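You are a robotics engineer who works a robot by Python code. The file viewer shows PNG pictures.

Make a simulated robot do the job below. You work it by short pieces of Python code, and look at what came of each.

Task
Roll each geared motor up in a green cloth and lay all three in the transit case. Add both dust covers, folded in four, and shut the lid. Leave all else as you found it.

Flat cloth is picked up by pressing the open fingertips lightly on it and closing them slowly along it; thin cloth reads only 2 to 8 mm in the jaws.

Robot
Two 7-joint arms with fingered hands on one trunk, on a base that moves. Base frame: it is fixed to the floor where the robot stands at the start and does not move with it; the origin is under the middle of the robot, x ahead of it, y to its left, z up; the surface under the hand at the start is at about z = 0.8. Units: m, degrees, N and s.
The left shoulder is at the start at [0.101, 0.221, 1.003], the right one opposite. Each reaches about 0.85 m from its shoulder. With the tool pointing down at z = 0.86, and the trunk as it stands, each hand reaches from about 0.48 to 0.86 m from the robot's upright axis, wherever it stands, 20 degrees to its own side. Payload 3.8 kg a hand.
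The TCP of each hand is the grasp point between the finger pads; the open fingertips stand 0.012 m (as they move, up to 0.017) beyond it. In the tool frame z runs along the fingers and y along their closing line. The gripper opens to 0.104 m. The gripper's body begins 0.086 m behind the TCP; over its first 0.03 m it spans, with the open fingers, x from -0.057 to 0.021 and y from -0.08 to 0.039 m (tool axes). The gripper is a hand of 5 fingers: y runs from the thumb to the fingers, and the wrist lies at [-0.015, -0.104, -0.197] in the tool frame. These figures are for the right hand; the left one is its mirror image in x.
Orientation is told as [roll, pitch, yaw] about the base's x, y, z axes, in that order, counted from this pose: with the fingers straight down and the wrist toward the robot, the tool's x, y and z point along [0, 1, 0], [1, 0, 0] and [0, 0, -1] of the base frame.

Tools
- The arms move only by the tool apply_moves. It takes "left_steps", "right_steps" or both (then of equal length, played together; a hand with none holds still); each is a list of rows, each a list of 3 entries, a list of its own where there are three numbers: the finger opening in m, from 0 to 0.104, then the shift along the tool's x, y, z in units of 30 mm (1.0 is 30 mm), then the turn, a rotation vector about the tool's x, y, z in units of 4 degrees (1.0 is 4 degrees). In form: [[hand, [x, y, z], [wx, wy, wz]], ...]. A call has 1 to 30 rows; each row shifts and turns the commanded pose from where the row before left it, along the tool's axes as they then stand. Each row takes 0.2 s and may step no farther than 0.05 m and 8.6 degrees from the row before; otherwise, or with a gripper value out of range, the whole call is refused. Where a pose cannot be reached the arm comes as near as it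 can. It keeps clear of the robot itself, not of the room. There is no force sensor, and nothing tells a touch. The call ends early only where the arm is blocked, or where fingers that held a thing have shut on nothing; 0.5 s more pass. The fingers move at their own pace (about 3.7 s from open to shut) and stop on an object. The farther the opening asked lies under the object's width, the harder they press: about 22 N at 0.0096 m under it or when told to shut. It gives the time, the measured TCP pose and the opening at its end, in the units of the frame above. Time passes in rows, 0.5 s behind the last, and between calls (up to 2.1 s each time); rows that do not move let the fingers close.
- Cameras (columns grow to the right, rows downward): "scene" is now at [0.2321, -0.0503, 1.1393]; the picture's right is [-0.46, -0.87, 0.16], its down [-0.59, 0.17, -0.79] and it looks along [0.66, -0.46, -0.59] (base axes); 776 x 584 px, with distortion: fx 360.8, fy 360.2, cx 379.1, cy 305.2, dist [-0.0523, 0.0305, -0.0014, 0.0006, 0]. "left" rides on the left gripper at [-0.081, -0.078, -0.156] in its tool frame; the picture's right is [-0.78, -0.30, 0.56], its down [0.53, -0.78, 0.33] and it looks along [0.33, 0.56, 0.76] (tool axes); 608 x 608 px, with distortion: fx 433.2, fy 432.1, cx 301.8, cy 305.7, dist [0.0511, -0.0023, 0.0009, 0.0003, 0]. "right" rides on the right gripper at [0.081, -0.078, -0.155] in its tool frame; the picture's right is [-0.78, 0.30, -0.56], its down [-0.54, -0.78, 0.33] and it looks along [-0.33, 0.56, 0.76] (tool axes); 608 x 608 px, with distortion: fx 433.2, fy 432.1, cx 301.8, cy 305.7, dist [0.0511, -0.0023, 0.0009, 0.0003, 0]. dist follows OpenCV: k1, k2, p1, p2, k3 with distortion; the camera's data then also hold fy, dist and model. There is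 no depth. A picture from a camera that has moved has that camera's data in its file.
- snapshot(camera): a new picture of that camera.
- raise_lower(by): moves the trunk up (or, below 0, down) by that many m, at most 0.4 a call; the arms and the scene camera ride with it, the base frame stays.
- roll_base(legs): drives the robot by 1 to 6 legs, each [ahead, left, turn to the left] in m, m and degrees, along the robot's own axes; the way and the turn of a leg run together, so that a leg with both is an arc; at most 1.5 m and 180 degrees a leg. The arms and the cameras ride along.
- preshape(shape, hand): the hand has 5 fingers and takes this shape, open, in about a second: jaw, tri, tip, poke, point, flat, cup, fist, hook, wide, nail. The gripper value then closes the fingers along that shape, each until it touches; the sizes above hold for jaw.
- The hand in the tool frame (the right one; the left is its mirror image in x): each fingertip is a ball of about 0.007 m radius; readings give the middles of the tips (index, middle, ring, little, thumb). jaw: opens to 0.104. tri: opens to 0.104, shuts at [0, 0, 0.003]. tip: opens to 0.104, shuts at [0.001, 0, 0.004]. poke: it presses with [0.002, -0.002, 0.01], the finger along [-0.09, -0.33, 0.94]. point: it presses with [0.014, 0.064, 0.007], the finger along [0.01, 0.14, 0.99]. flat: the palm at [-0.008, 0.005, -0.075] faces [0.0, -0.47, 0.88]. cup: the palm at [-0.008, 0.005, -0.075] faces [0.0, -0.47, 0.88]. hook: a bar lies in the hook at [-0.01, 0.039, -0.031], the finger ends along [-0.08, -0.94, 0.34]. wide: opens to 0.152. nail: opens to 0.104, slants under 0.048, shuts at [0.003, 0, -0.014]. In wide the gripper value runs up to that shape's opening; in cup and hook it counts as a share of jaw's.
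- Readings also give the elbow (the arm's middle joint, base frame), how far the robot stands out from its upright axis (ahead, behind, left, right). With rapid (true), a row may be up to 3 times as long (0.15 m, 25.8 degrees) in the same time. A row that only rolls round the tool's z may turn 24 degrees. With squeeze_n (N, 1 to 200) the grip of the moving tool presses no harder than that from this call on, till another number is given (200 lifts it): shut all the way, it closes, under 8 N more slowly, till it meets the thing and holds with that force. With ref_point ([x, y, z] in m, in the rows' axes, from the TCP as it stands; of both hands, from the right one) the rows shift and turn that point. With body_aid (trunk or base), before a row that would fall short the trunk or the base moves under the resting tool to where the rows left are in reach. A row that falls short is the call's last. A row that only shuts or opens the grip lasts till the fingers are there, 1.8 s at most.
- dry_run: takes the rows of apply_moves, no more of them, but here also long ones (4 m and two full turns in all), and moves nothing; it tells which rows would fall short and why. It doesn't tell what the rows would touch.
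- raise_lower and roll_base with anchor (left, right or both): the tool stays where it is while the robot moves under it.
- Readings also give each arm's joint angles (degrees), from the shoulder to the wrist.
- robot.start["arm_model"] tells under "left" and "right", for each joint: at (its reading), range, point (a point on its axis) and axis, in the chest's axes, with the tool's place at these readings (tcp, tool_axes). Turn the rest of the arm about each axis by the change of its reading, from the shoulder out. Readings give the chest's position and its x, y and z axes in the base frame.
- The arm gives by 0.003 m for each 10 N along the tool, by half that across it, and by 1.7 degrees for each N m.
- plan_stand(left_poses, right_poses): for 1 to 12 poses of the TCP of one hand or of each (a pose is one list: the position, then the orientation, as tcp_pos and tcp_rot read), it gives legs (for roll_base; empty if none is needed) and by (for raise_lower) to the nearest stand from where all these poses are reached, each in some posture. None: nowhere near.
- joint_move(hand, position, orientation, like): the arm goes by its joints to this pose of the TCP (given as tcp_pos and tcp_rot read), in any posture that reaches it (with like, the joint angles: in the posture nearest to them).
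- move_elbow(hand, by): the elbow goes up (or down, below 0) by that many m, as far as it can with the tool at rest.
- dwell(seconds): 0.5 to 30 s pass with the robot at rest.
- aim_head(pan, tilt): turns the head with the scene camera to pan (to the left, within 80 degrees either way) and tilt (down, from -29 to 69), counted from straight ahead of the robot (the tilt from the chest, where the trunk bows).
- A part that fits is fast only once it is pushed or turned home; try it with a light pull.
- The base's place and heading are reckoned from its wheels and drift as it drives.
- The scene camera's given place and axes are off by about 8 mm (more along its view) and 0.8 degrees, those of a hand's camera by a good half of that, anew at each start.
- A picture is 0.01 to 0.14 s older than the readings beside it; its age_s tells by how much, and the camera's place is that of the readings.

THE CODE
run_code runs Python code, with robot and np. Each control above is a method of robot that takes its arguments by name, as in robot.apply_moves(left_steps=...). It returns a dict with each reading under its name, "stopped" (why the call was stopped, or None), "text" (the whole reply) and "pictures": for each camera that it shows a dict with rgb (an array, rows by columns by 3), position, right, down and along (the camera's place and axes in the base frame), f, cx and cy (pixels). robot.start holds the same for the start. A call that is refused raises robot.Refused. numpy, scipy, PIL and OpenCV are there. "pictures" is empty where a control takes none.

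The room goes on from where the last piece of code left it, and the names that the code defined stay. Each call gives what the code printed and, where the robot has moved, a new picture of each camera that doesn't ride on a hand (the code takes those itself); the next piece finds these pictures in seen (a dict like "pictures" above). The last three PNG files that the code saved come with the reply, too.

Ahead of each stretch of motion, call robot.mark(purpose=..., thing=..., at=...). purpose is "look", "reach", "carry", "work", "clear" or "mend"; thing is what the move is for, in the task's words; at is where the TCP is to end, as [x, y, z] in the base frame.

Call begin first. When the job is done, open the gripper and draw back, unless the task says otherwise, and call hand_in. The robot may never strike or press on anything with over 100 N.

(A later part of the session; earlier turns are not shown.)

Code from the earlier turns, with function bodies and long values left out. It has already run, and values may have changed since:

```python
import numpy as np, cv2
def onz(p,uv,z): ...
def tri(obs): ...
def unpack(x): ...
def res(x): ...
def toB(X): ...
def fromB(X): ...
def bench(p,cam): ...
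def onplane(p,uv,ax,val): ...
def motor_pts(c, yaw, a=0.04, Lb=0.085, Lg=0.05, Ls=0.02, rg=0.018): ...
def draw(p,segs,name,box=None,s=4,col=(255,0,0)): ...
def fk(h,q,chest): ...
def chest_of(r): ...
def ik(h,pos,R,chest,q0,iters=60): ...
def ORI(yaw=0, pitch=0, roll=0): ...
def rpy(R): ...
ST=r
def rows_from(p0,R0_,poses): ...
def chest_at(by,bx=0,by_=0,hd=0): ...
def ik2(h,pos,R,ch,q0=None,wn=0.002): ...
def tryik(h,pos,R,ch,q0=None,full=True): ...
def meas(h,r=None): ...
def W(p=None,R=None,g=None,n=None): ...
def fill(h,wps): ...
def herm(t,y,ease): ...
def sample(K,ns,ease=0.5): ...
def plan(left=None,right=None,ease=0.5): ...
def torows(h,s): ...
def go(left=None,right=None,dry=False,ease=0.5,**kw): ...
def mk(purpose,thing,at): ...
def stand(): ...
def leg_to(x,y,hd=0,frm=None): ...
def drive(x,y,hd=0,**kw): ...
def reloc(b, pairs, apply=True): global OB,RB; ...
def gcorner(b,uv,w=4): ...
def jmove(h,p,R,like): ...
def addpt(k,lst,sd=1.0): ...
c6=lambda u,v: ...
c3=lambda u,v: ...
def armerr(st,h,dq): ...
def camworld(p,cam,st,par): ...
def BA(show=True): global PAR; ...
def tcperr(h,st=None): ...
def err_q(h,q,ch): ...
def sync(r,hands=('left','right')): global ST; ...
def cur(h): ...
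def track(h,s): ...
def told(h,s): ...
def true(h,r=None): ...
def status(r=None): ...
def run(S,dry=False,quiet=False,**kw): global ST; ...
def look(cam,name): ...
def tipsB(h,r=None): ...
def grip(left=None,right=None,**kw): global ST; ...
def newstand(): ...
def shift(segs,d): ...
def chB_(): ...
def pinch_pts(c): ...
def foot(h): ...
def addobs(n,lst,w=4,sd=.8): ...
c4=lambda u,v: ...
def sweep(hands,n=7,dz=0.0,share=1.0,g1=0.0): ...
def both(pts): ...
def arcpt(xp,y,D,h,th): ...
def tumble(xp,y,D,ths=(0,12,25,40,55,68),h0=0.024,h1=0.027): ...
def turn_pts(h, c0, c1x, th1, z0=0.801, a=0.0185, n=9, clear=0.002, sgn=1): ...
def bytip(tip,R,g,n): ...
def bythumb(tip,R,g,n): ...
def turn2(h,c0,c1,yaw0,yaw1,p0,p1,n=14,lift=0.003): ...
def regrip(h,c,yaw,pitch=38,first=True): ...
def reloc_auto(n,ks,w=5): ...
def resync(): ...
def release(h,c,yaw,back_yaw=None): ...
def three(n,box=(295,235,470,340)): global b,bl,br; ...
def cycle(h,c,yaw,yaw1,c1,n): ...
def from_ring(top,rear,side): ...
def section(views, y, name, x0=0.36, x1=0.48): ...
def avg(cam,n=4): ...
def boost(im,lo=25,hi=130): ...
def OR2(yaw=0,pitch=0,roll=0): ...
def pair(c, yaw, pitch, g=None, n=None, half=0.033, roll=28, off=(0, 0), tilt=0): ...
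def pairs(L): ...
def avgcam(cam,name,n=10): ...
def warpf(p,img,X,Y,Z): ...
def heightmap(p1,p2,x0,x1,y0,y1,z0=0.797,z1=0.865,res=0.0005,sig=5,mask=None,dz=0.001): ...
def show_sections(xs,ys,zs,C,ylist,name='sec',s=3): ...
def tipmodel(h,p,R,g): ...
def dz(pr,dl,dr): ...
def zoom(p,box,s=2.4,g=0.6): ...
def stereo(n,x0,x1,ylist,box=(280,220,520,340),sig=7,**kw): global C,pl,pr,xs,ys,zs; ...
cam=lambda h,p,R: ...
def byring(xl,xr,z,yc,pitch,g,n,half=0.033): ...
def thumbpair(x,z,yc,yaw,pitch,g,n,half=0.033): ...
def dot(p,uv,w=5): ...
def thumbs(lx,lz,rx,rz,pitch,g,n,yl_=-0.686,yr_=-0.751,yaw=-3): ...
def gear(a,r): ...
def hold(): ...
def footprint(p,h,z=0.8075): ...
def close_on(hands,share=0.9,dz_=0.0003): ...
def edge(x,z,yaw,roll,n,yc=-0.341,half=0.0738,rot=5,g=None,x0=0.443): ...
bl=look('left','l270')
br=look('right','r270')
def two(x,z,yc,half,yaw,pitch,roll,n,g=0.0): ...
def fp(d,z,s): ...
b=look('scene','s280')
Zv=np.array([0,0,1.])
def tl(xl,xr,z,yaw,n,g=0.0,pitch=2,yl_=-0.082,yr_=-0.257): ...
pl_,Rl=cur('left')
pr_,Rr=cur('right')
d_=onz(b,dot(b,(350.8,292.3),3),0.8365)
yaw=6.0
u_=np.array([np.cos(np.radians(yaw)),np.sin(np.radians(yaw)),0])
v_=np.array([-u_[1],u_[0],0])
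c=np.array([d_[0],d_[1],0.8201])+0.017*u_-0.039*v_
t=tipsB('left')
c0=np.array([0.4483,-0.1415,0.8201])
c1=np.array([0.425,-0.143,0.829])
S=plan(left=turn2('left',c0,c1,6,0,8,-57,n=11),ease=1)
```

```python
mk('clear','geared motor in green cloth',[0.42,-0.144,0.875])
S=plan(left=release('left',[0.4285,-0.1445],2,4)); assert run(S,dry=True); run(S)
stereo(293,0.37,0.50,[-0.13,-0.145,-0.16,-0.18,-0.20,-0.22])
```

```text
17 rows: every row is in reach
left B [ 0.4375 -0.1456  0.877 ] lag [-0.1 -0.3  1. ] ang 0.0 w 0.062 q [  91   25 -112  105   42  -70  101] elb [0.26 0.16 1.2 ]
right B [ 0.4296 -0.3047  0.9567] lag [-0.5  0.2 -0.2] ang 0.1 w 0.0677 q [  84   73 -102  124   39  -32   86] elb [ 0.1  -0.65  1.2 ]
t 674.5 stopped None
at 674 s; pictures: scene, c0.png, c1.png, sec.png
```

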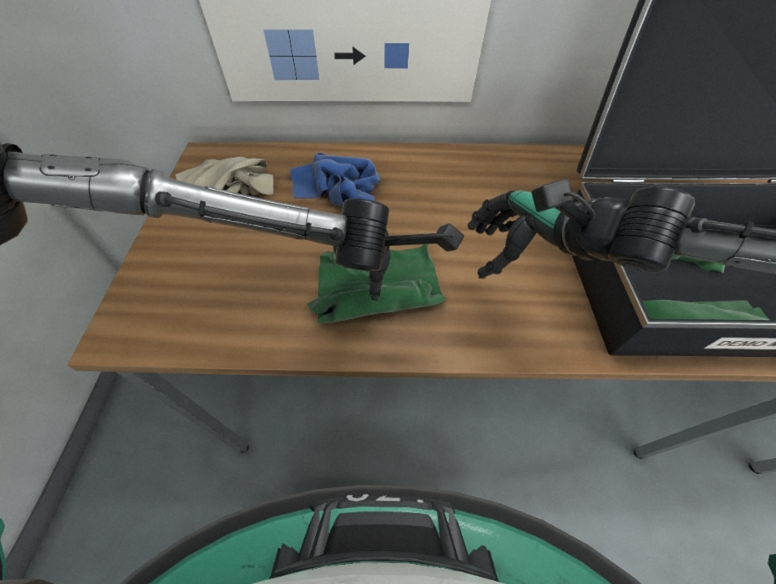

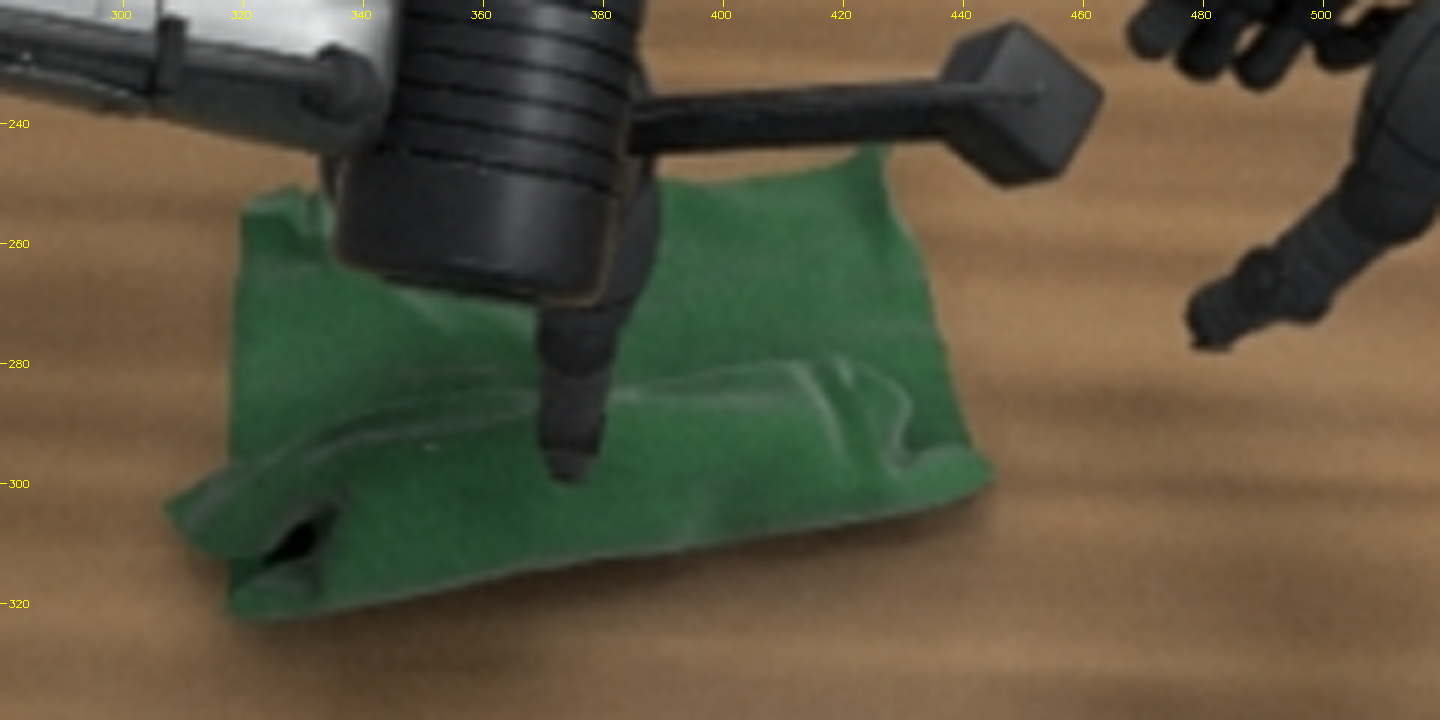

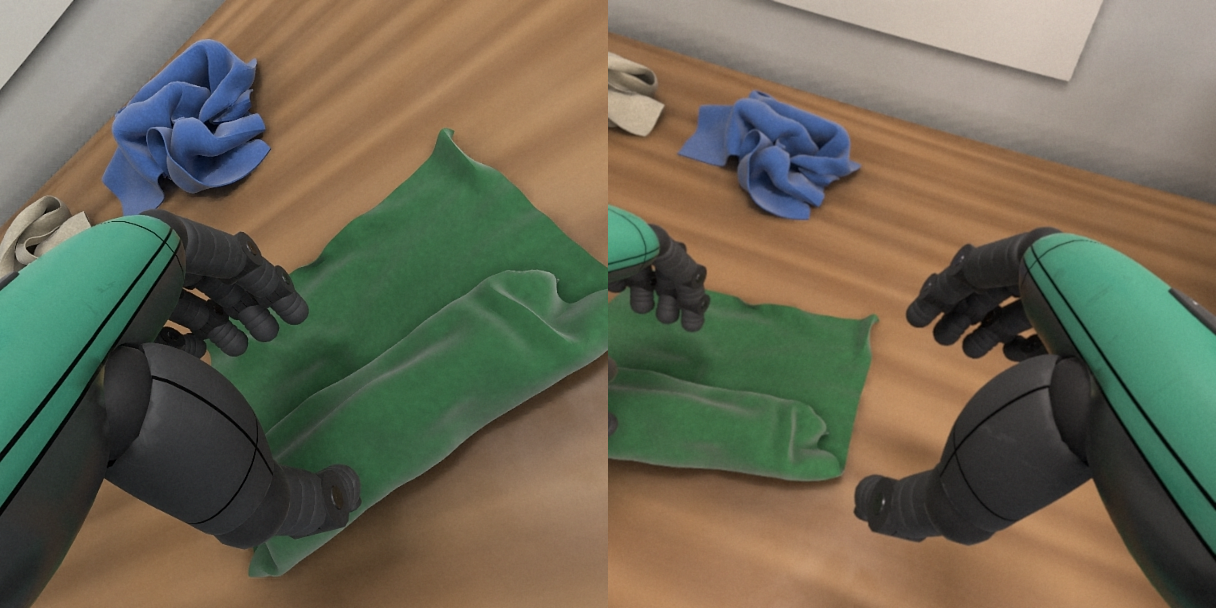

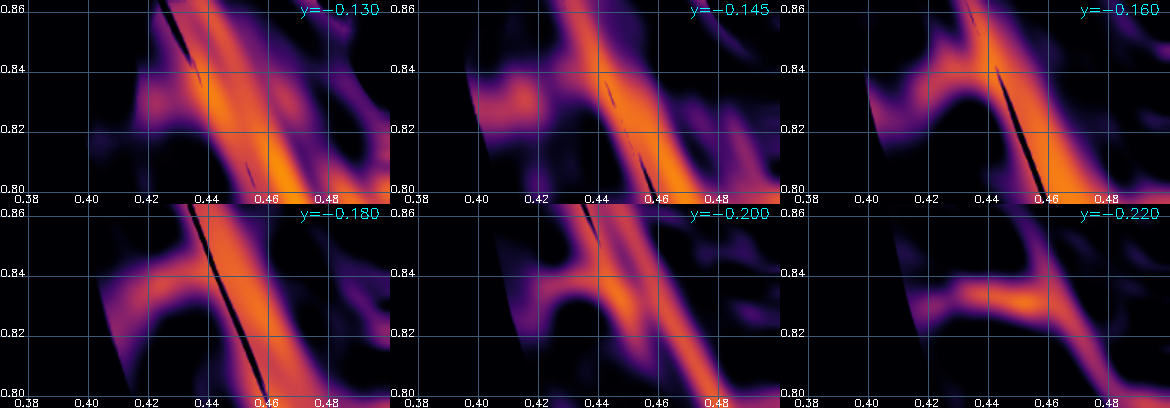

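```python
d_=onz(b,dot(b,(351.2,293.7),3),0.845); print(d_)
c=np.array([d_[0]-0.0025,d_[1]-0.0385,0.8265]); print(c)
cycle('left',c,7,-1,[0.42,c[1]-0.001,0.831],294)
```

```text
[ 0.42465385 -0.1049329   0.845     ]
[ 0.42215385 -0.1434329   0.8265    ]
14 rows: every row is in reach
left B [ 0.4148 -0.1435  0.8326] lag [-0.1  0.2  1. ] ang 0.3 w 0.0363 q [  74   15 -126  103   -9  -99  127] elb [0.25 0.12 1.11]
right B [ 0.4295 -0.3047  0.9568] lag [-0.6  0.1 -0.1] ang 0.1 w 0.0677 q [  84   73 -101  124   39  -32   86] elb [ 0.1  -0.65  1.2 ]
t 678.8 stopped None
[[ 0.4394 -0.1467  0.8474]
 [ 0.4361 -0.1294  0.847 ]
 [ 0.432  -0.1137  0.8478]
 [ 0.4213 -0.1005  0.8573]
 [ 0.3977 -0.1463  0.8154]]
14 rows: every row is in reach
left B [ 0.427  -0.1454  0.837 ] lag [ 1.1 -1.2  1.1] ang 0.1 w 0.0337 q [ 76  -1 -96  33  96 -89  33] elb [0.26 0.03 1.14]
right B [ 0.4297 -0.305   0.9567] lag [-0.4 -0.1 -0.2] ang 0.0 w 0.0677 q [  84   73 -101  124   39  -32   86] elb [ 0.1  -0.65  1.2 ]
t 682.7 stopped None
[[ 0.4395 -0.1518  0.8117]
 [ 0.4396 -0.1354  0.8135]
 [ 0.4393 -0.1185  0.8188]
 [ 0.4501 -0.1037  0.8245]
 [ 0.4121 -0.1483  0.855 ]]
at 684 s; pictures: scene, s294.png, c0.png, c1.png
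```

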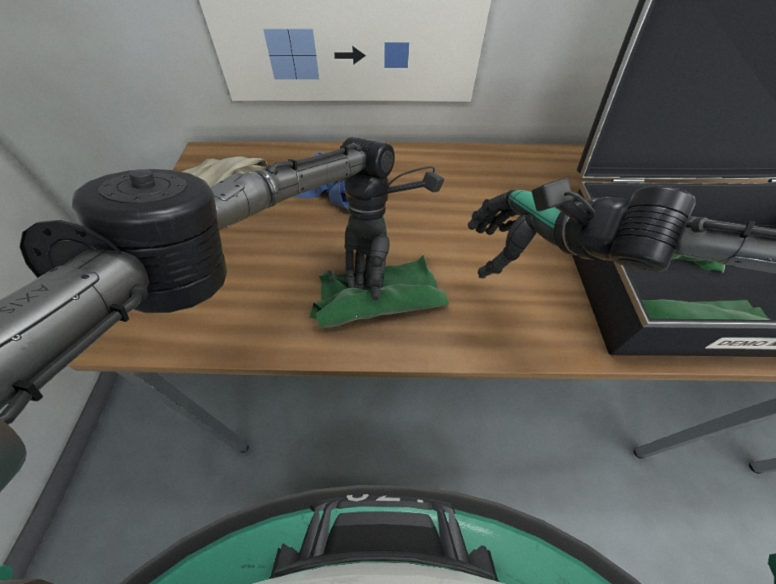

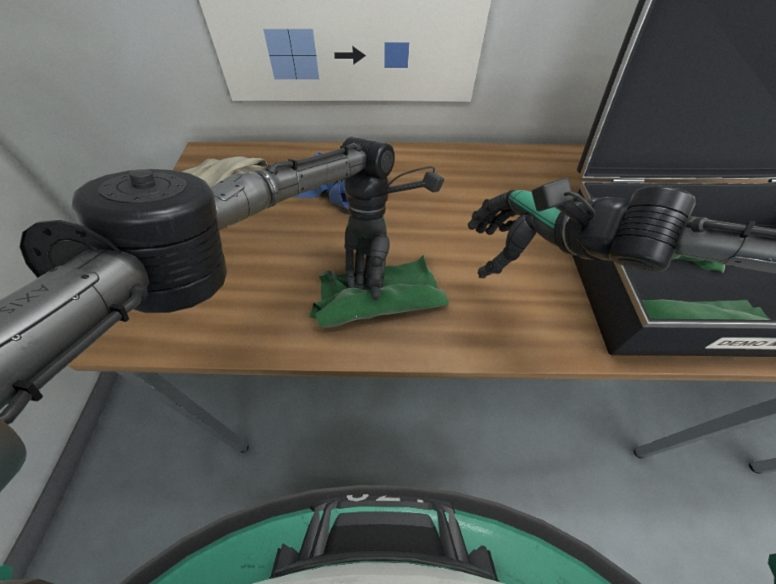

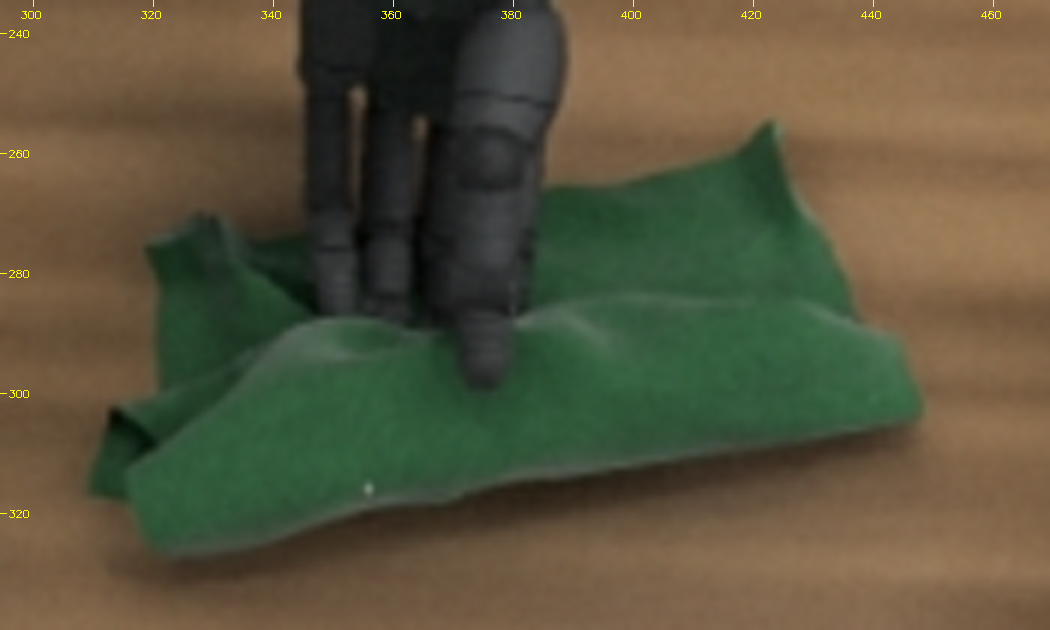

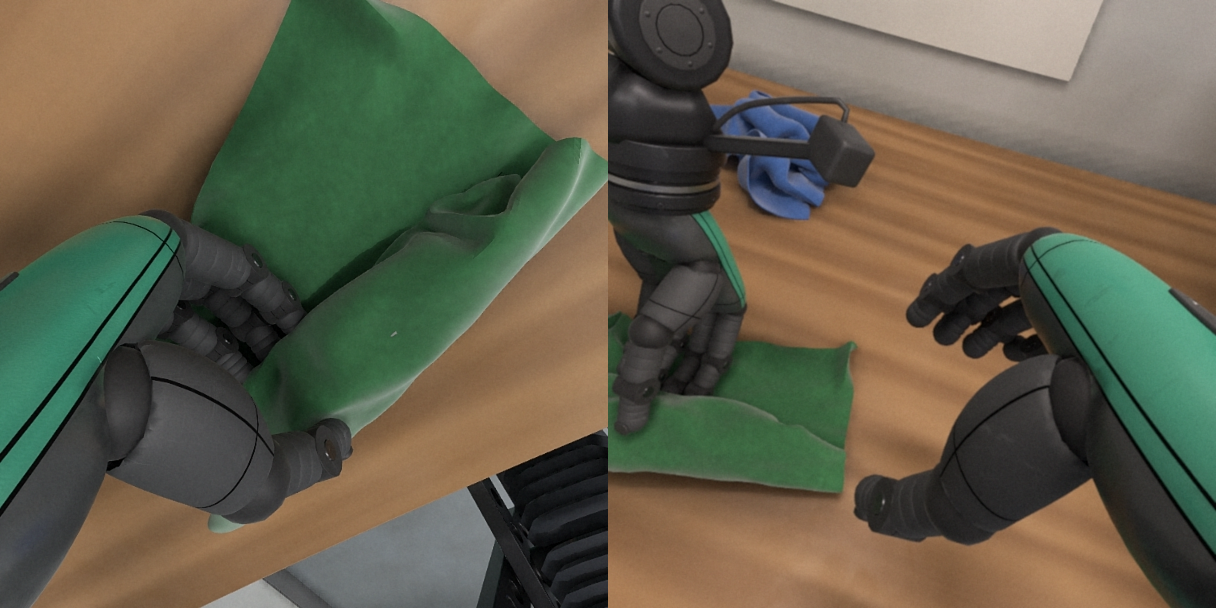

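```python
mk('clear','geared motor in green cloth',[0.42,-0.145,0.875])
S=plan(left=release('left',[0.4235,-0.1455],1,6)); assert run(S,dry=True); run(S)
stereo(295,0.37,0.50,[-0.13,-0.145,-0.16,-0.18,-0.20,-0.22])
```

```text
17 rows: every row is in reach
left B [ 0.433  -0.1494  0.8761] lag [ 0.1 -0.9  0.2] ang 0.1 w 0.0634 q [  90   24 -111  105   41  -73  102] elb [0.26 0.15 1.2 ]
right B [ 0.4296 -0.3049  0.9568] lag [-0.5 -0.  -0.1] ang 0.1 w 0.0677 q [  84   73 -101  124   39  -32   86] elb [ 0.1  -0.65  1.2 ]
t 687.5 stopped None
at 687 s; pictures: scene, c0.png, c1.png, sec.png
```

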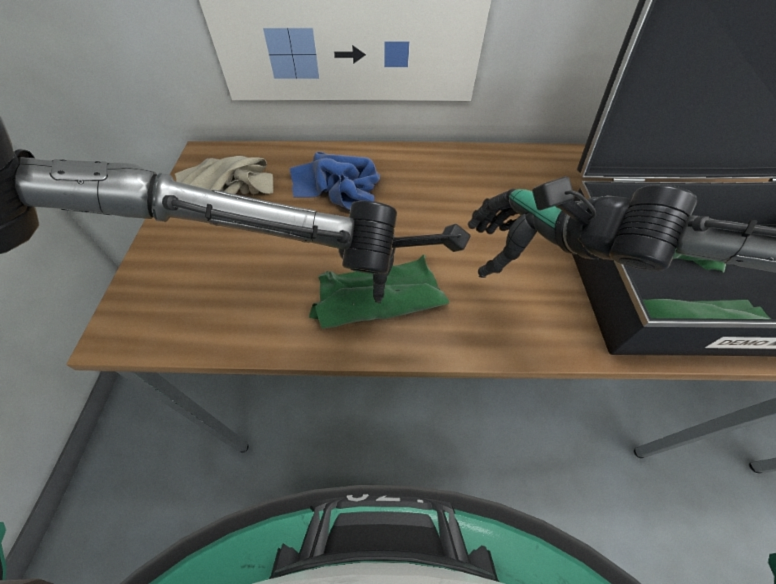

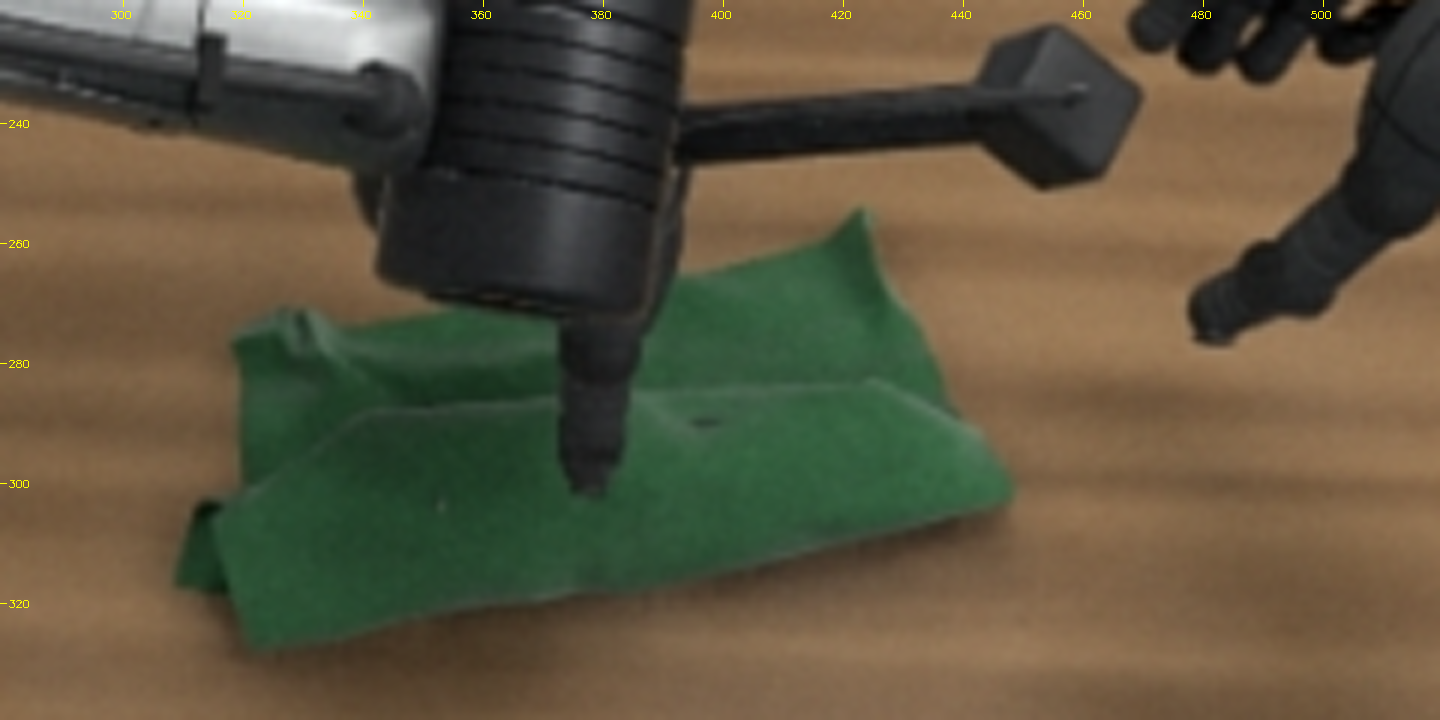

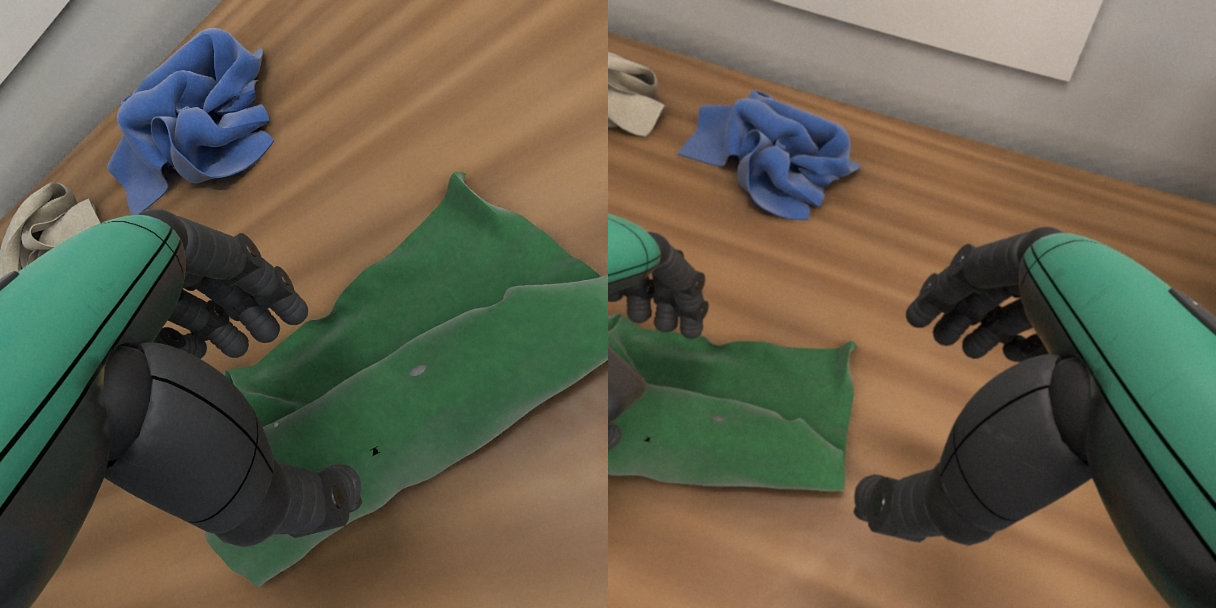

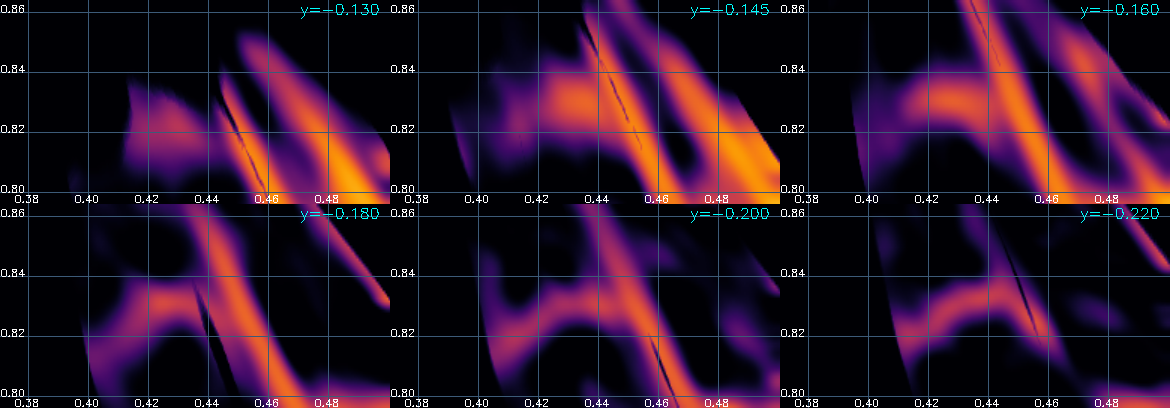

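```python
d_=onz(b,dot(b,(353,303.5),3),0.8375); sp=tri([(bl,(375.5,451.5)),(br,(39.5,439.5))]); print(d_,sp,tri([(bl,(418,371)),(br,(109,419)),(b,(397,289.7))]))
yaw=5.0; u_=np.array([np.cos(np.radians(yaw)),np.sin(np.radians(yaw)),0]); v_=np.array([-u_[1],u_[0],0])
c=np.array([d_[0],d_[1],0.8205])+0.017*u_-0.038*v_; print(c)
mk('reach','geared motor in green cloth',[c[0],c[1],0.8275])
S=plan(left=[W([c[0]+0.002,c[1],0.858],ORI(yaw,10),0.066,3),W([c[0]+0.001,c[1],0.8272],ORI(yaw,12),0.062,5)])
assert run(S,dry=True); run(S,quiet=True); grip(left=0.02); t=tipsB('left'); print(t.round(4))
assert 0.024<ST['left_width']<0.045
c0=np.array([(t[4,0]+t[:2,0].mean())/2+0.0005,c[1],0.8205]); c1=np.array([0.424,c[1],0.8295]); print(c0)
mk('work','geared motor in green cloth',c1+[0.008,0,0.003])
S=plan(left=turn2('left',c0,c1,yaw,0,12,-57,n=11),ease=1); assert run(S,dry=True); run(S); print(tipsB('left').round(4)); three(296,(280,220,520,340))
```

```text
[ 0.40361444 -0.1102716   0.8375    ] (array([ 0.4123, -0.1499,  0.8254]), [array([ 0., -1.]), array([-0.7,  0.5])]) (array([ 0.4352, -0.1862,  0.8363]), [array([ 1. , -0.5]), array([-0.7, -0.9]), array([0.1, 0.2])])
[ 0.42386167 -0.14664535  0.8205    ]
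8 rows: every row is in reach
left B [ 0.424  -0.1469  0.8276] lag [-1.1 -0.8  0.6] ang 0.2 w 0.0277 q [  84   21 -119  105   20  -76  116] elb [0.26 0.14 1.17]
right B [ 0.4293 -0.305   0.9571] lag [-0.8 -0.1  0.2] ang 0.1 w 0.0677 q [  84   73 -102  124   39  -32   86] elb [ 0.1  -0.65  1.2 ]
t 691.1 stopped None
[[ 0.4467 -0.1513  0.8269]
 [ 0.4429 -0.1352  0.8273]
 [ 0.4375 -0.1178  0.8316]
 [ 0.4329 -0.1032  0.842 ]
 [ 0.3961 -0.1525  0.8177]]
[ 0.42095993 -0.14664535  0.8205    ]
11 rows: every row is in reach
left B [ 0.4341 -0.1471  0.8308] lag [ 2.5 -0.6  2.8] ang 0.3 w 0.0251 q [ 76  -6 -98  24  98 -88  30] elb [0.26 0.   1.14]
right B [ 0.4301 -0.3051  0.9566] lag [ 0.  -0.2 -0.3] ang 0.0 w 0.0677 q [  84   73 -101  124   39  -32   86] elb [ 0.1  -0.65  1.2 ]
t 694.4 stopped None
[[ 0.4416 -0.1535  0.8098]
 [ 0.4409 -0.1363  0.8127]
 [ 0.4422 -0.1191  0.818 ]
 [ 0.4508 -0.1047  0.8265]
 [ 0.4145 -0.1503  0.8534]]
at 696 s; pictures: scene, s296.png, c0.png, c1.png
```

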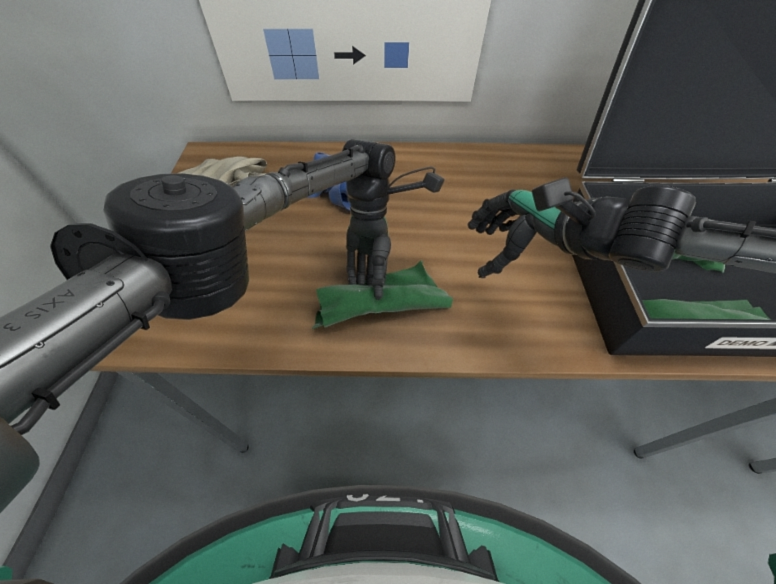

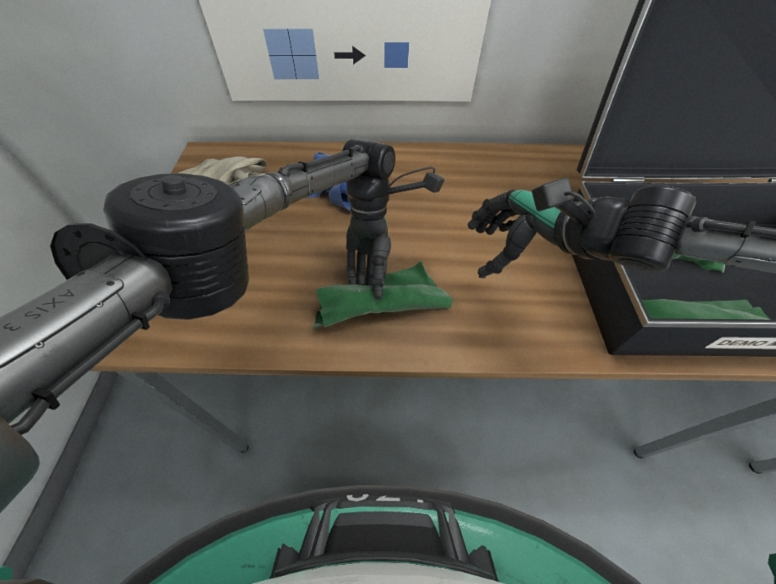

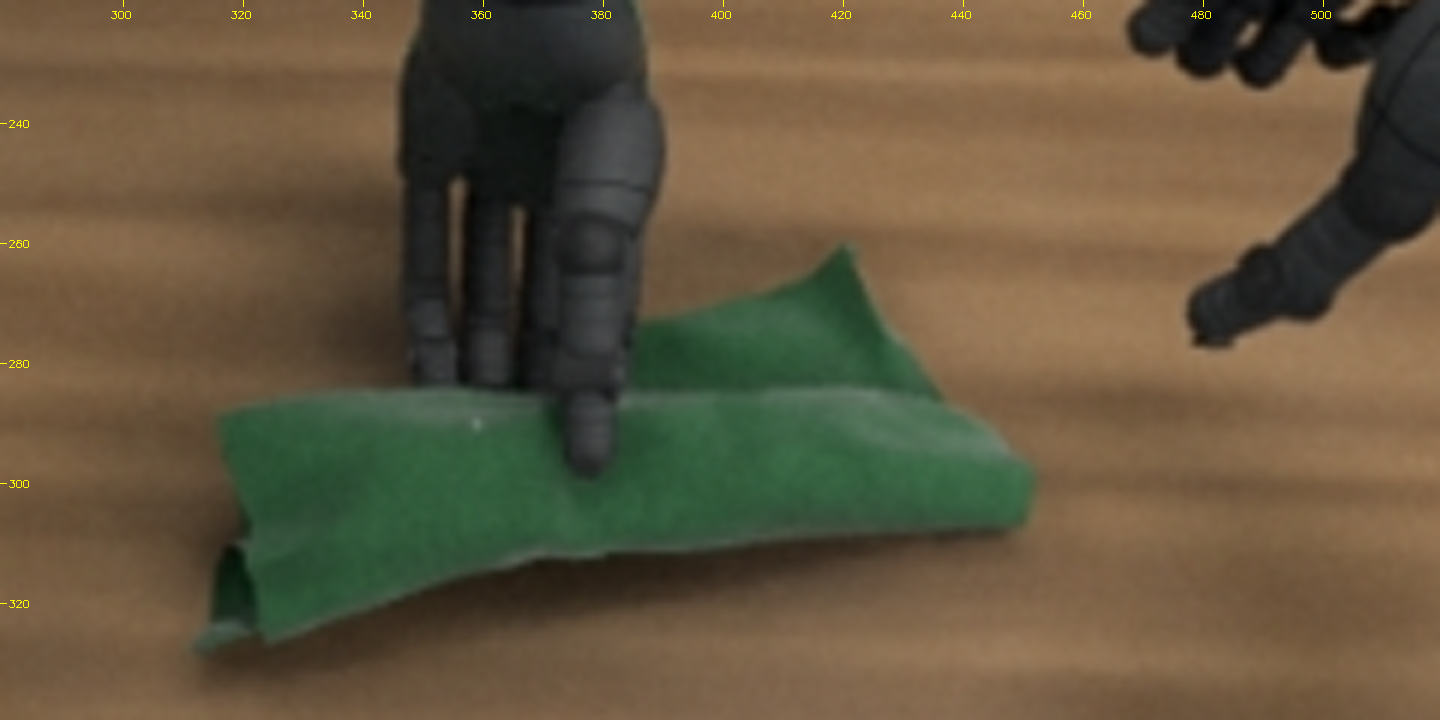

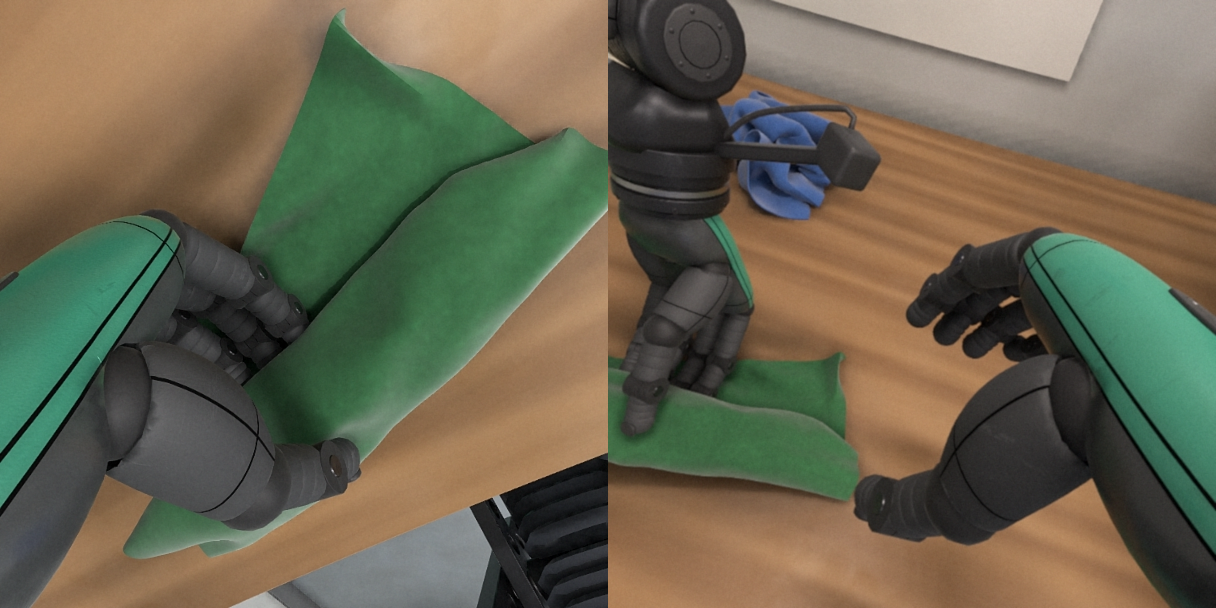

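```python
mk('clear','geared motor in green cloth',[0.42,-0.147,0.875])
S=plan(left=release('left',[0.4265,-0.147],1,3)); assert run(S,dry=True); run(S)
stereo(297,0.37,0.50,[-0.13,-0.145,-0.16,-0.18,-0.20,-0.22])
```

```text
17 rows: every row is in reach
left B [ 0.4357 -0.1484  0.8762] lag [ 0.1 -0.6  0.2] ang 0.2 w 0.0647 q [  92   24 -114  105   42  -69  101] elb [0.26 0.16 1.21]
right B [ 0.4299 -0.3049  0.9569] lag [-0.2  0.   0. ] ang 0.1 w 0.0677 q [  84   73 -102  124   39  -32   86] elb [ 0.1  -0.65  1.2 ]
t 700.2 stopped None
at 700 s; pictures: scene, c0.png, c1.png, sec.png
```

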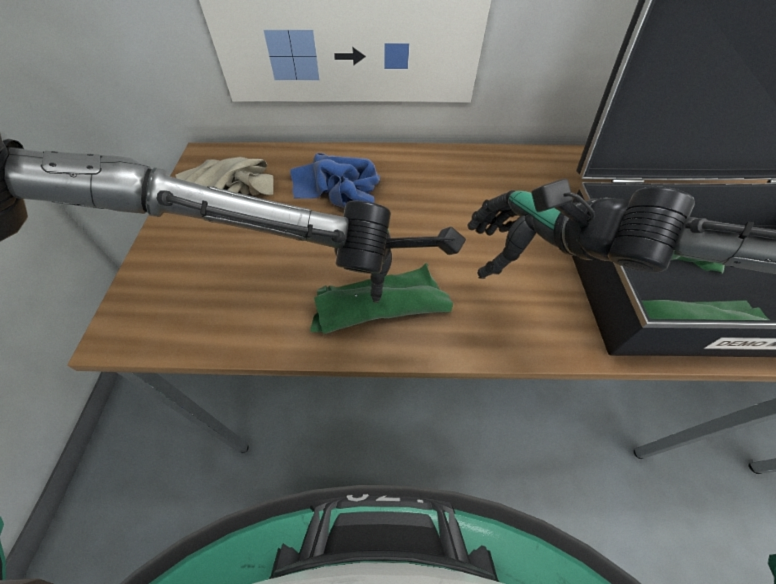

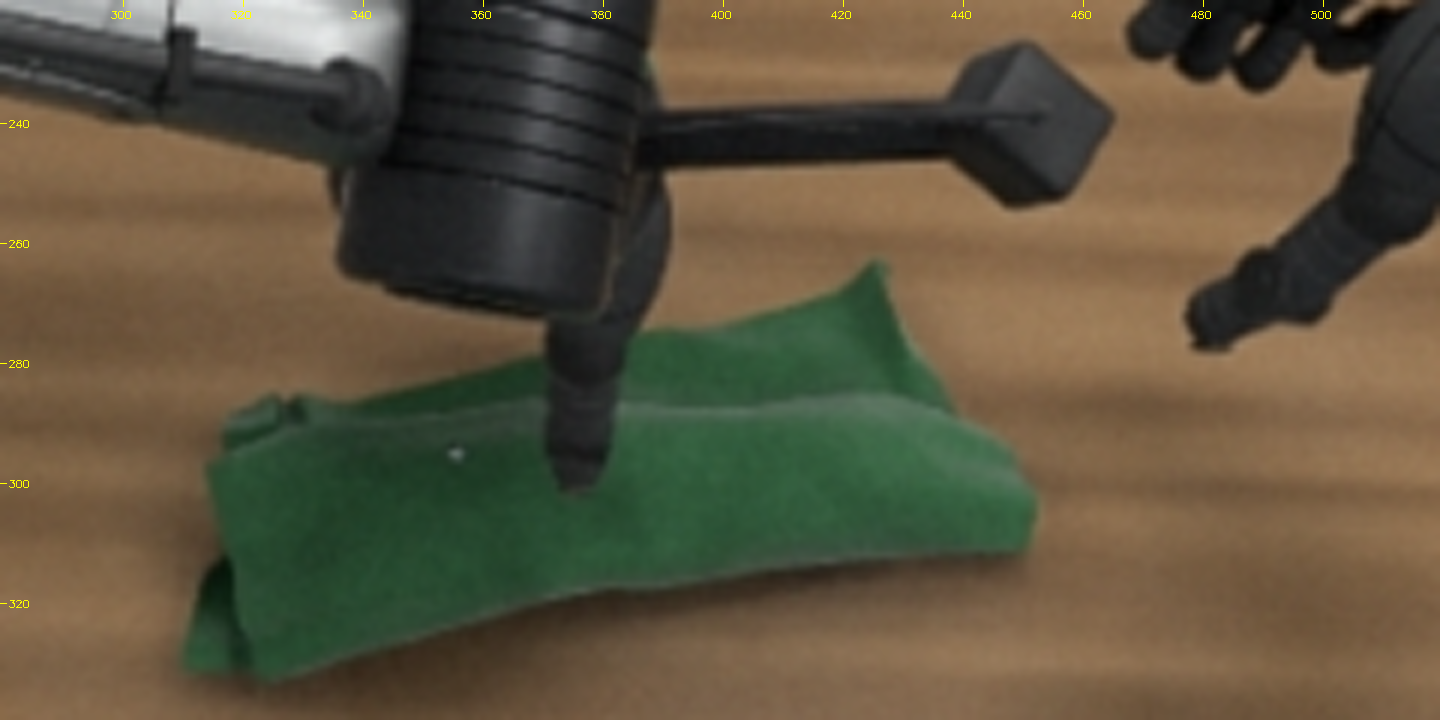

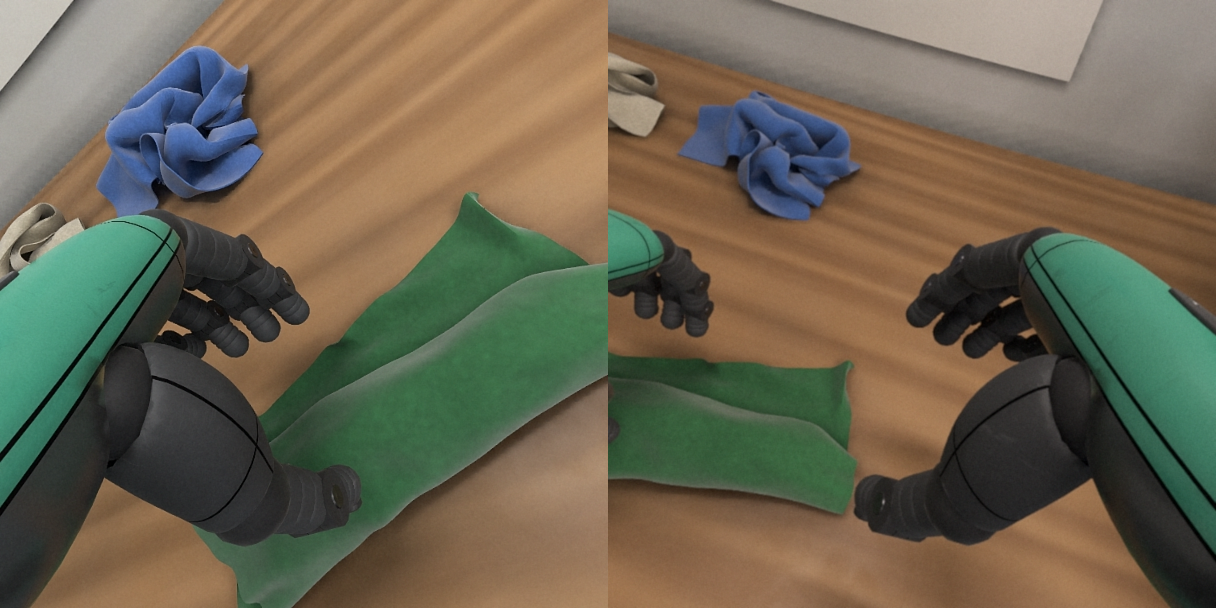

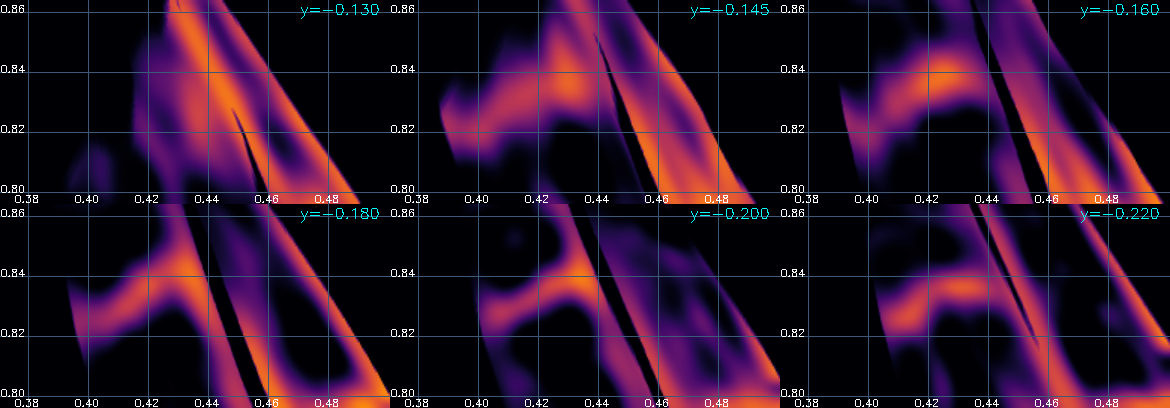

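```python
d_=onz(b,dot(b,(355.5,295),3),0.845); print(d_)
c=np.array([d_[0]-0.003,d_[1]-0.0385,0.8265]); print(c)
cycle('left',c,5,-1,[0.42,c[1],0.831],298)
```

```text
[ 0.41932698 -0.11422375  0.845     ]
[ 0.41632698 -0.15272375  0.8265    ]
14 rows: every row is in reach
left B [ 0.4095 -0.154   0.8325] lag [ 0.5 -1.2  0.9] ang 0.2 w 0.0353 q [  73   16 -125  103  -11  -98  125] elb [0.25 0.12 1.11]
right B [ 0.4299 -0.3052  0.9568] lag [-0.2 -0.3 -0.1] ang 0.1 w 0.0677 q [  84   73 -102  124   39  -32   86] elb [ 0.1  -0.65  1.2 ]
t 704.7 stopped None
[[ 0.4352 -0.1577  0.8478]
 [ 0.4318 -0.1393  0.8456]
 [ 0.427  -0.125   0.8475]
 [ 0.4165 -0.1107  0.8563]
 [ 0.3942 -0.1556  0.8162]]
14 rows: every row is in reach
left B [ 0.4265 -0.1545  0.8368] lag [ 0.7 -1.9  0.8] ang 0.3 w 0.0215 q [ 75  -4 -94  29  94 -90  32] elb [0.26 0.01 1.14]
right B [ 0.4303 -0.3055  0.9566] lag [ 0.2 -0.6 -0.3] ang 0.0 w 0.0677 q [  84   73 -102  124   39  -32   86] elb [ 0.1  -0.65  1.2 ]
t 708.6 stopped None
[[ 0.4323 -0.1605  0.8207]
 [ 0.4339 -0.1439  0.8209]
 [ 0.4379 -0.1281  0.8198]
 [ 0.4453 -0.1133  0.8292]
 [ 0.4176 -0.1543  0.8473]]
at 709 s; pictures: scene, s298.png, c0.png, c1.png
```

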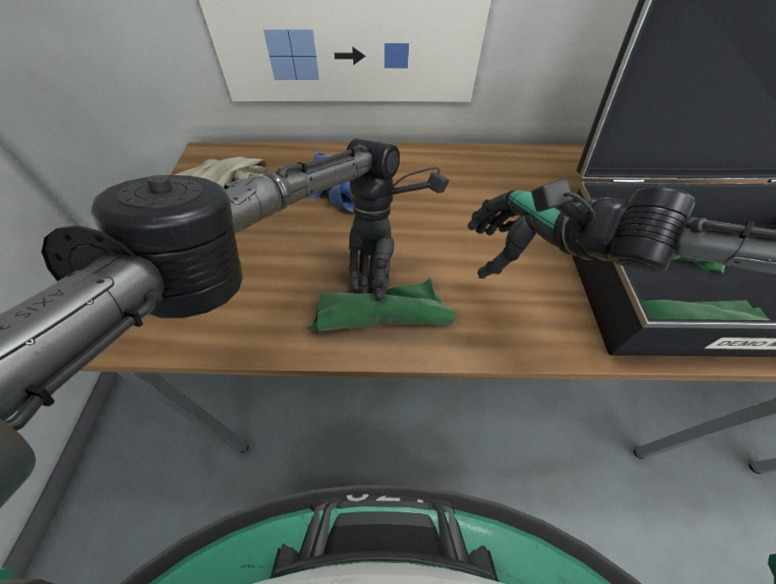

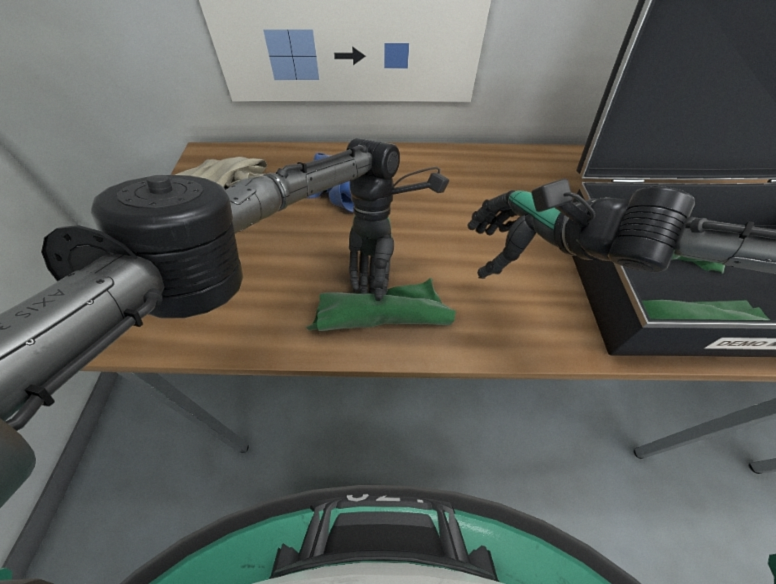

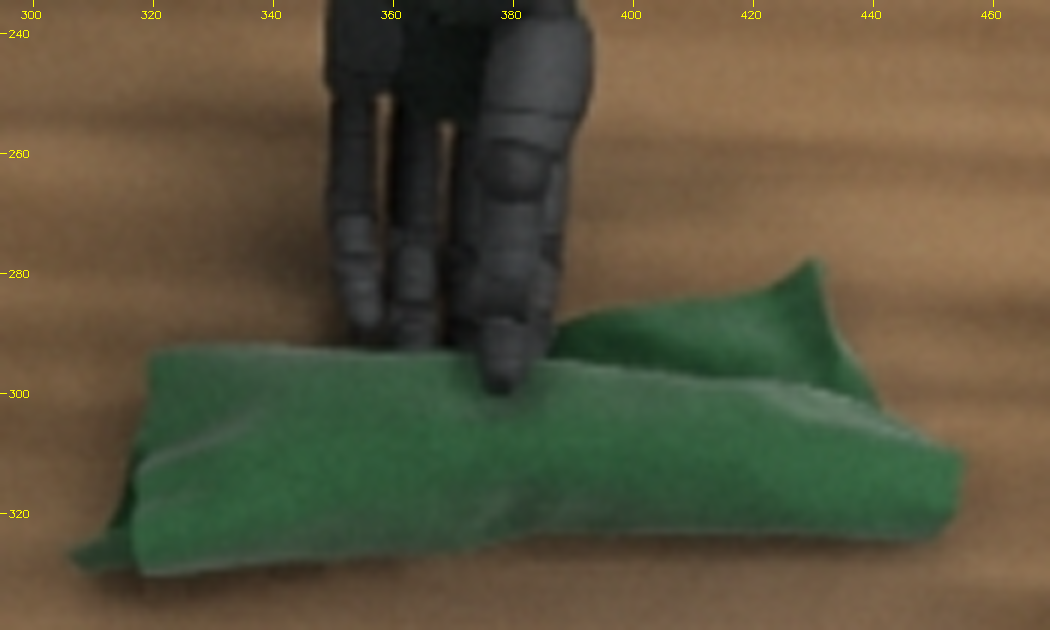

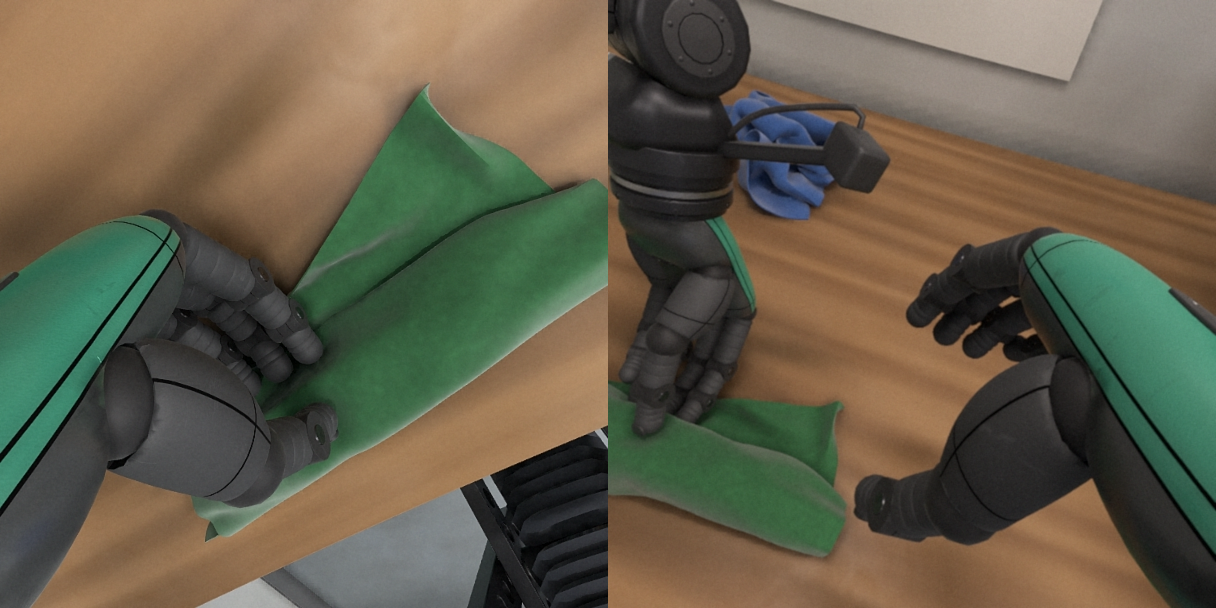

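```python
mk('clear','geared motor in green cloth',[0.42,-0.15,0.875])
uu=np.array([1.,0,0]); cc=np.array([0.41,-0.153,0])
S=plan(left=[bytip(cc+uu*0.034+Zv*0.823,ORI(-1,-52),0.036,3),bytip(cc+uu*0.052+Zv*0.842,ORI(-1,-32),0.056,4),bytip(cc+uu*0.04+Zv*0.874,ORI(-1,2),0.064,5)])
assert run(S,dry=True); run(S)
stereo(299,0.35,0.50,[-0.13,-0.145,-0.16,-0.18,-0.20,-0.22],box=(280,230,520,350))
```

```text
12 rows: every row is in reach
left B [ 0.4118 -0.1524  0.8768] lag [ 0.8 -0.3  0.3] ang 0.2 w 0.0637 q [  87   28 -110  111   35  -72   99] elb [0.26 0.17 1.19]
right B [ 0.4299 -0.3047  0.9568] lag [-0.2  0.2 -0.1] ang 0.0 w 0.0677 q [  84   73 -101  124   39  -32   86] elb [ 0.1  -0.65  1.2 ]
t 712.0 stopped None
at 712 s; pictures: scene, c0.png, c1.png, sec.png
```

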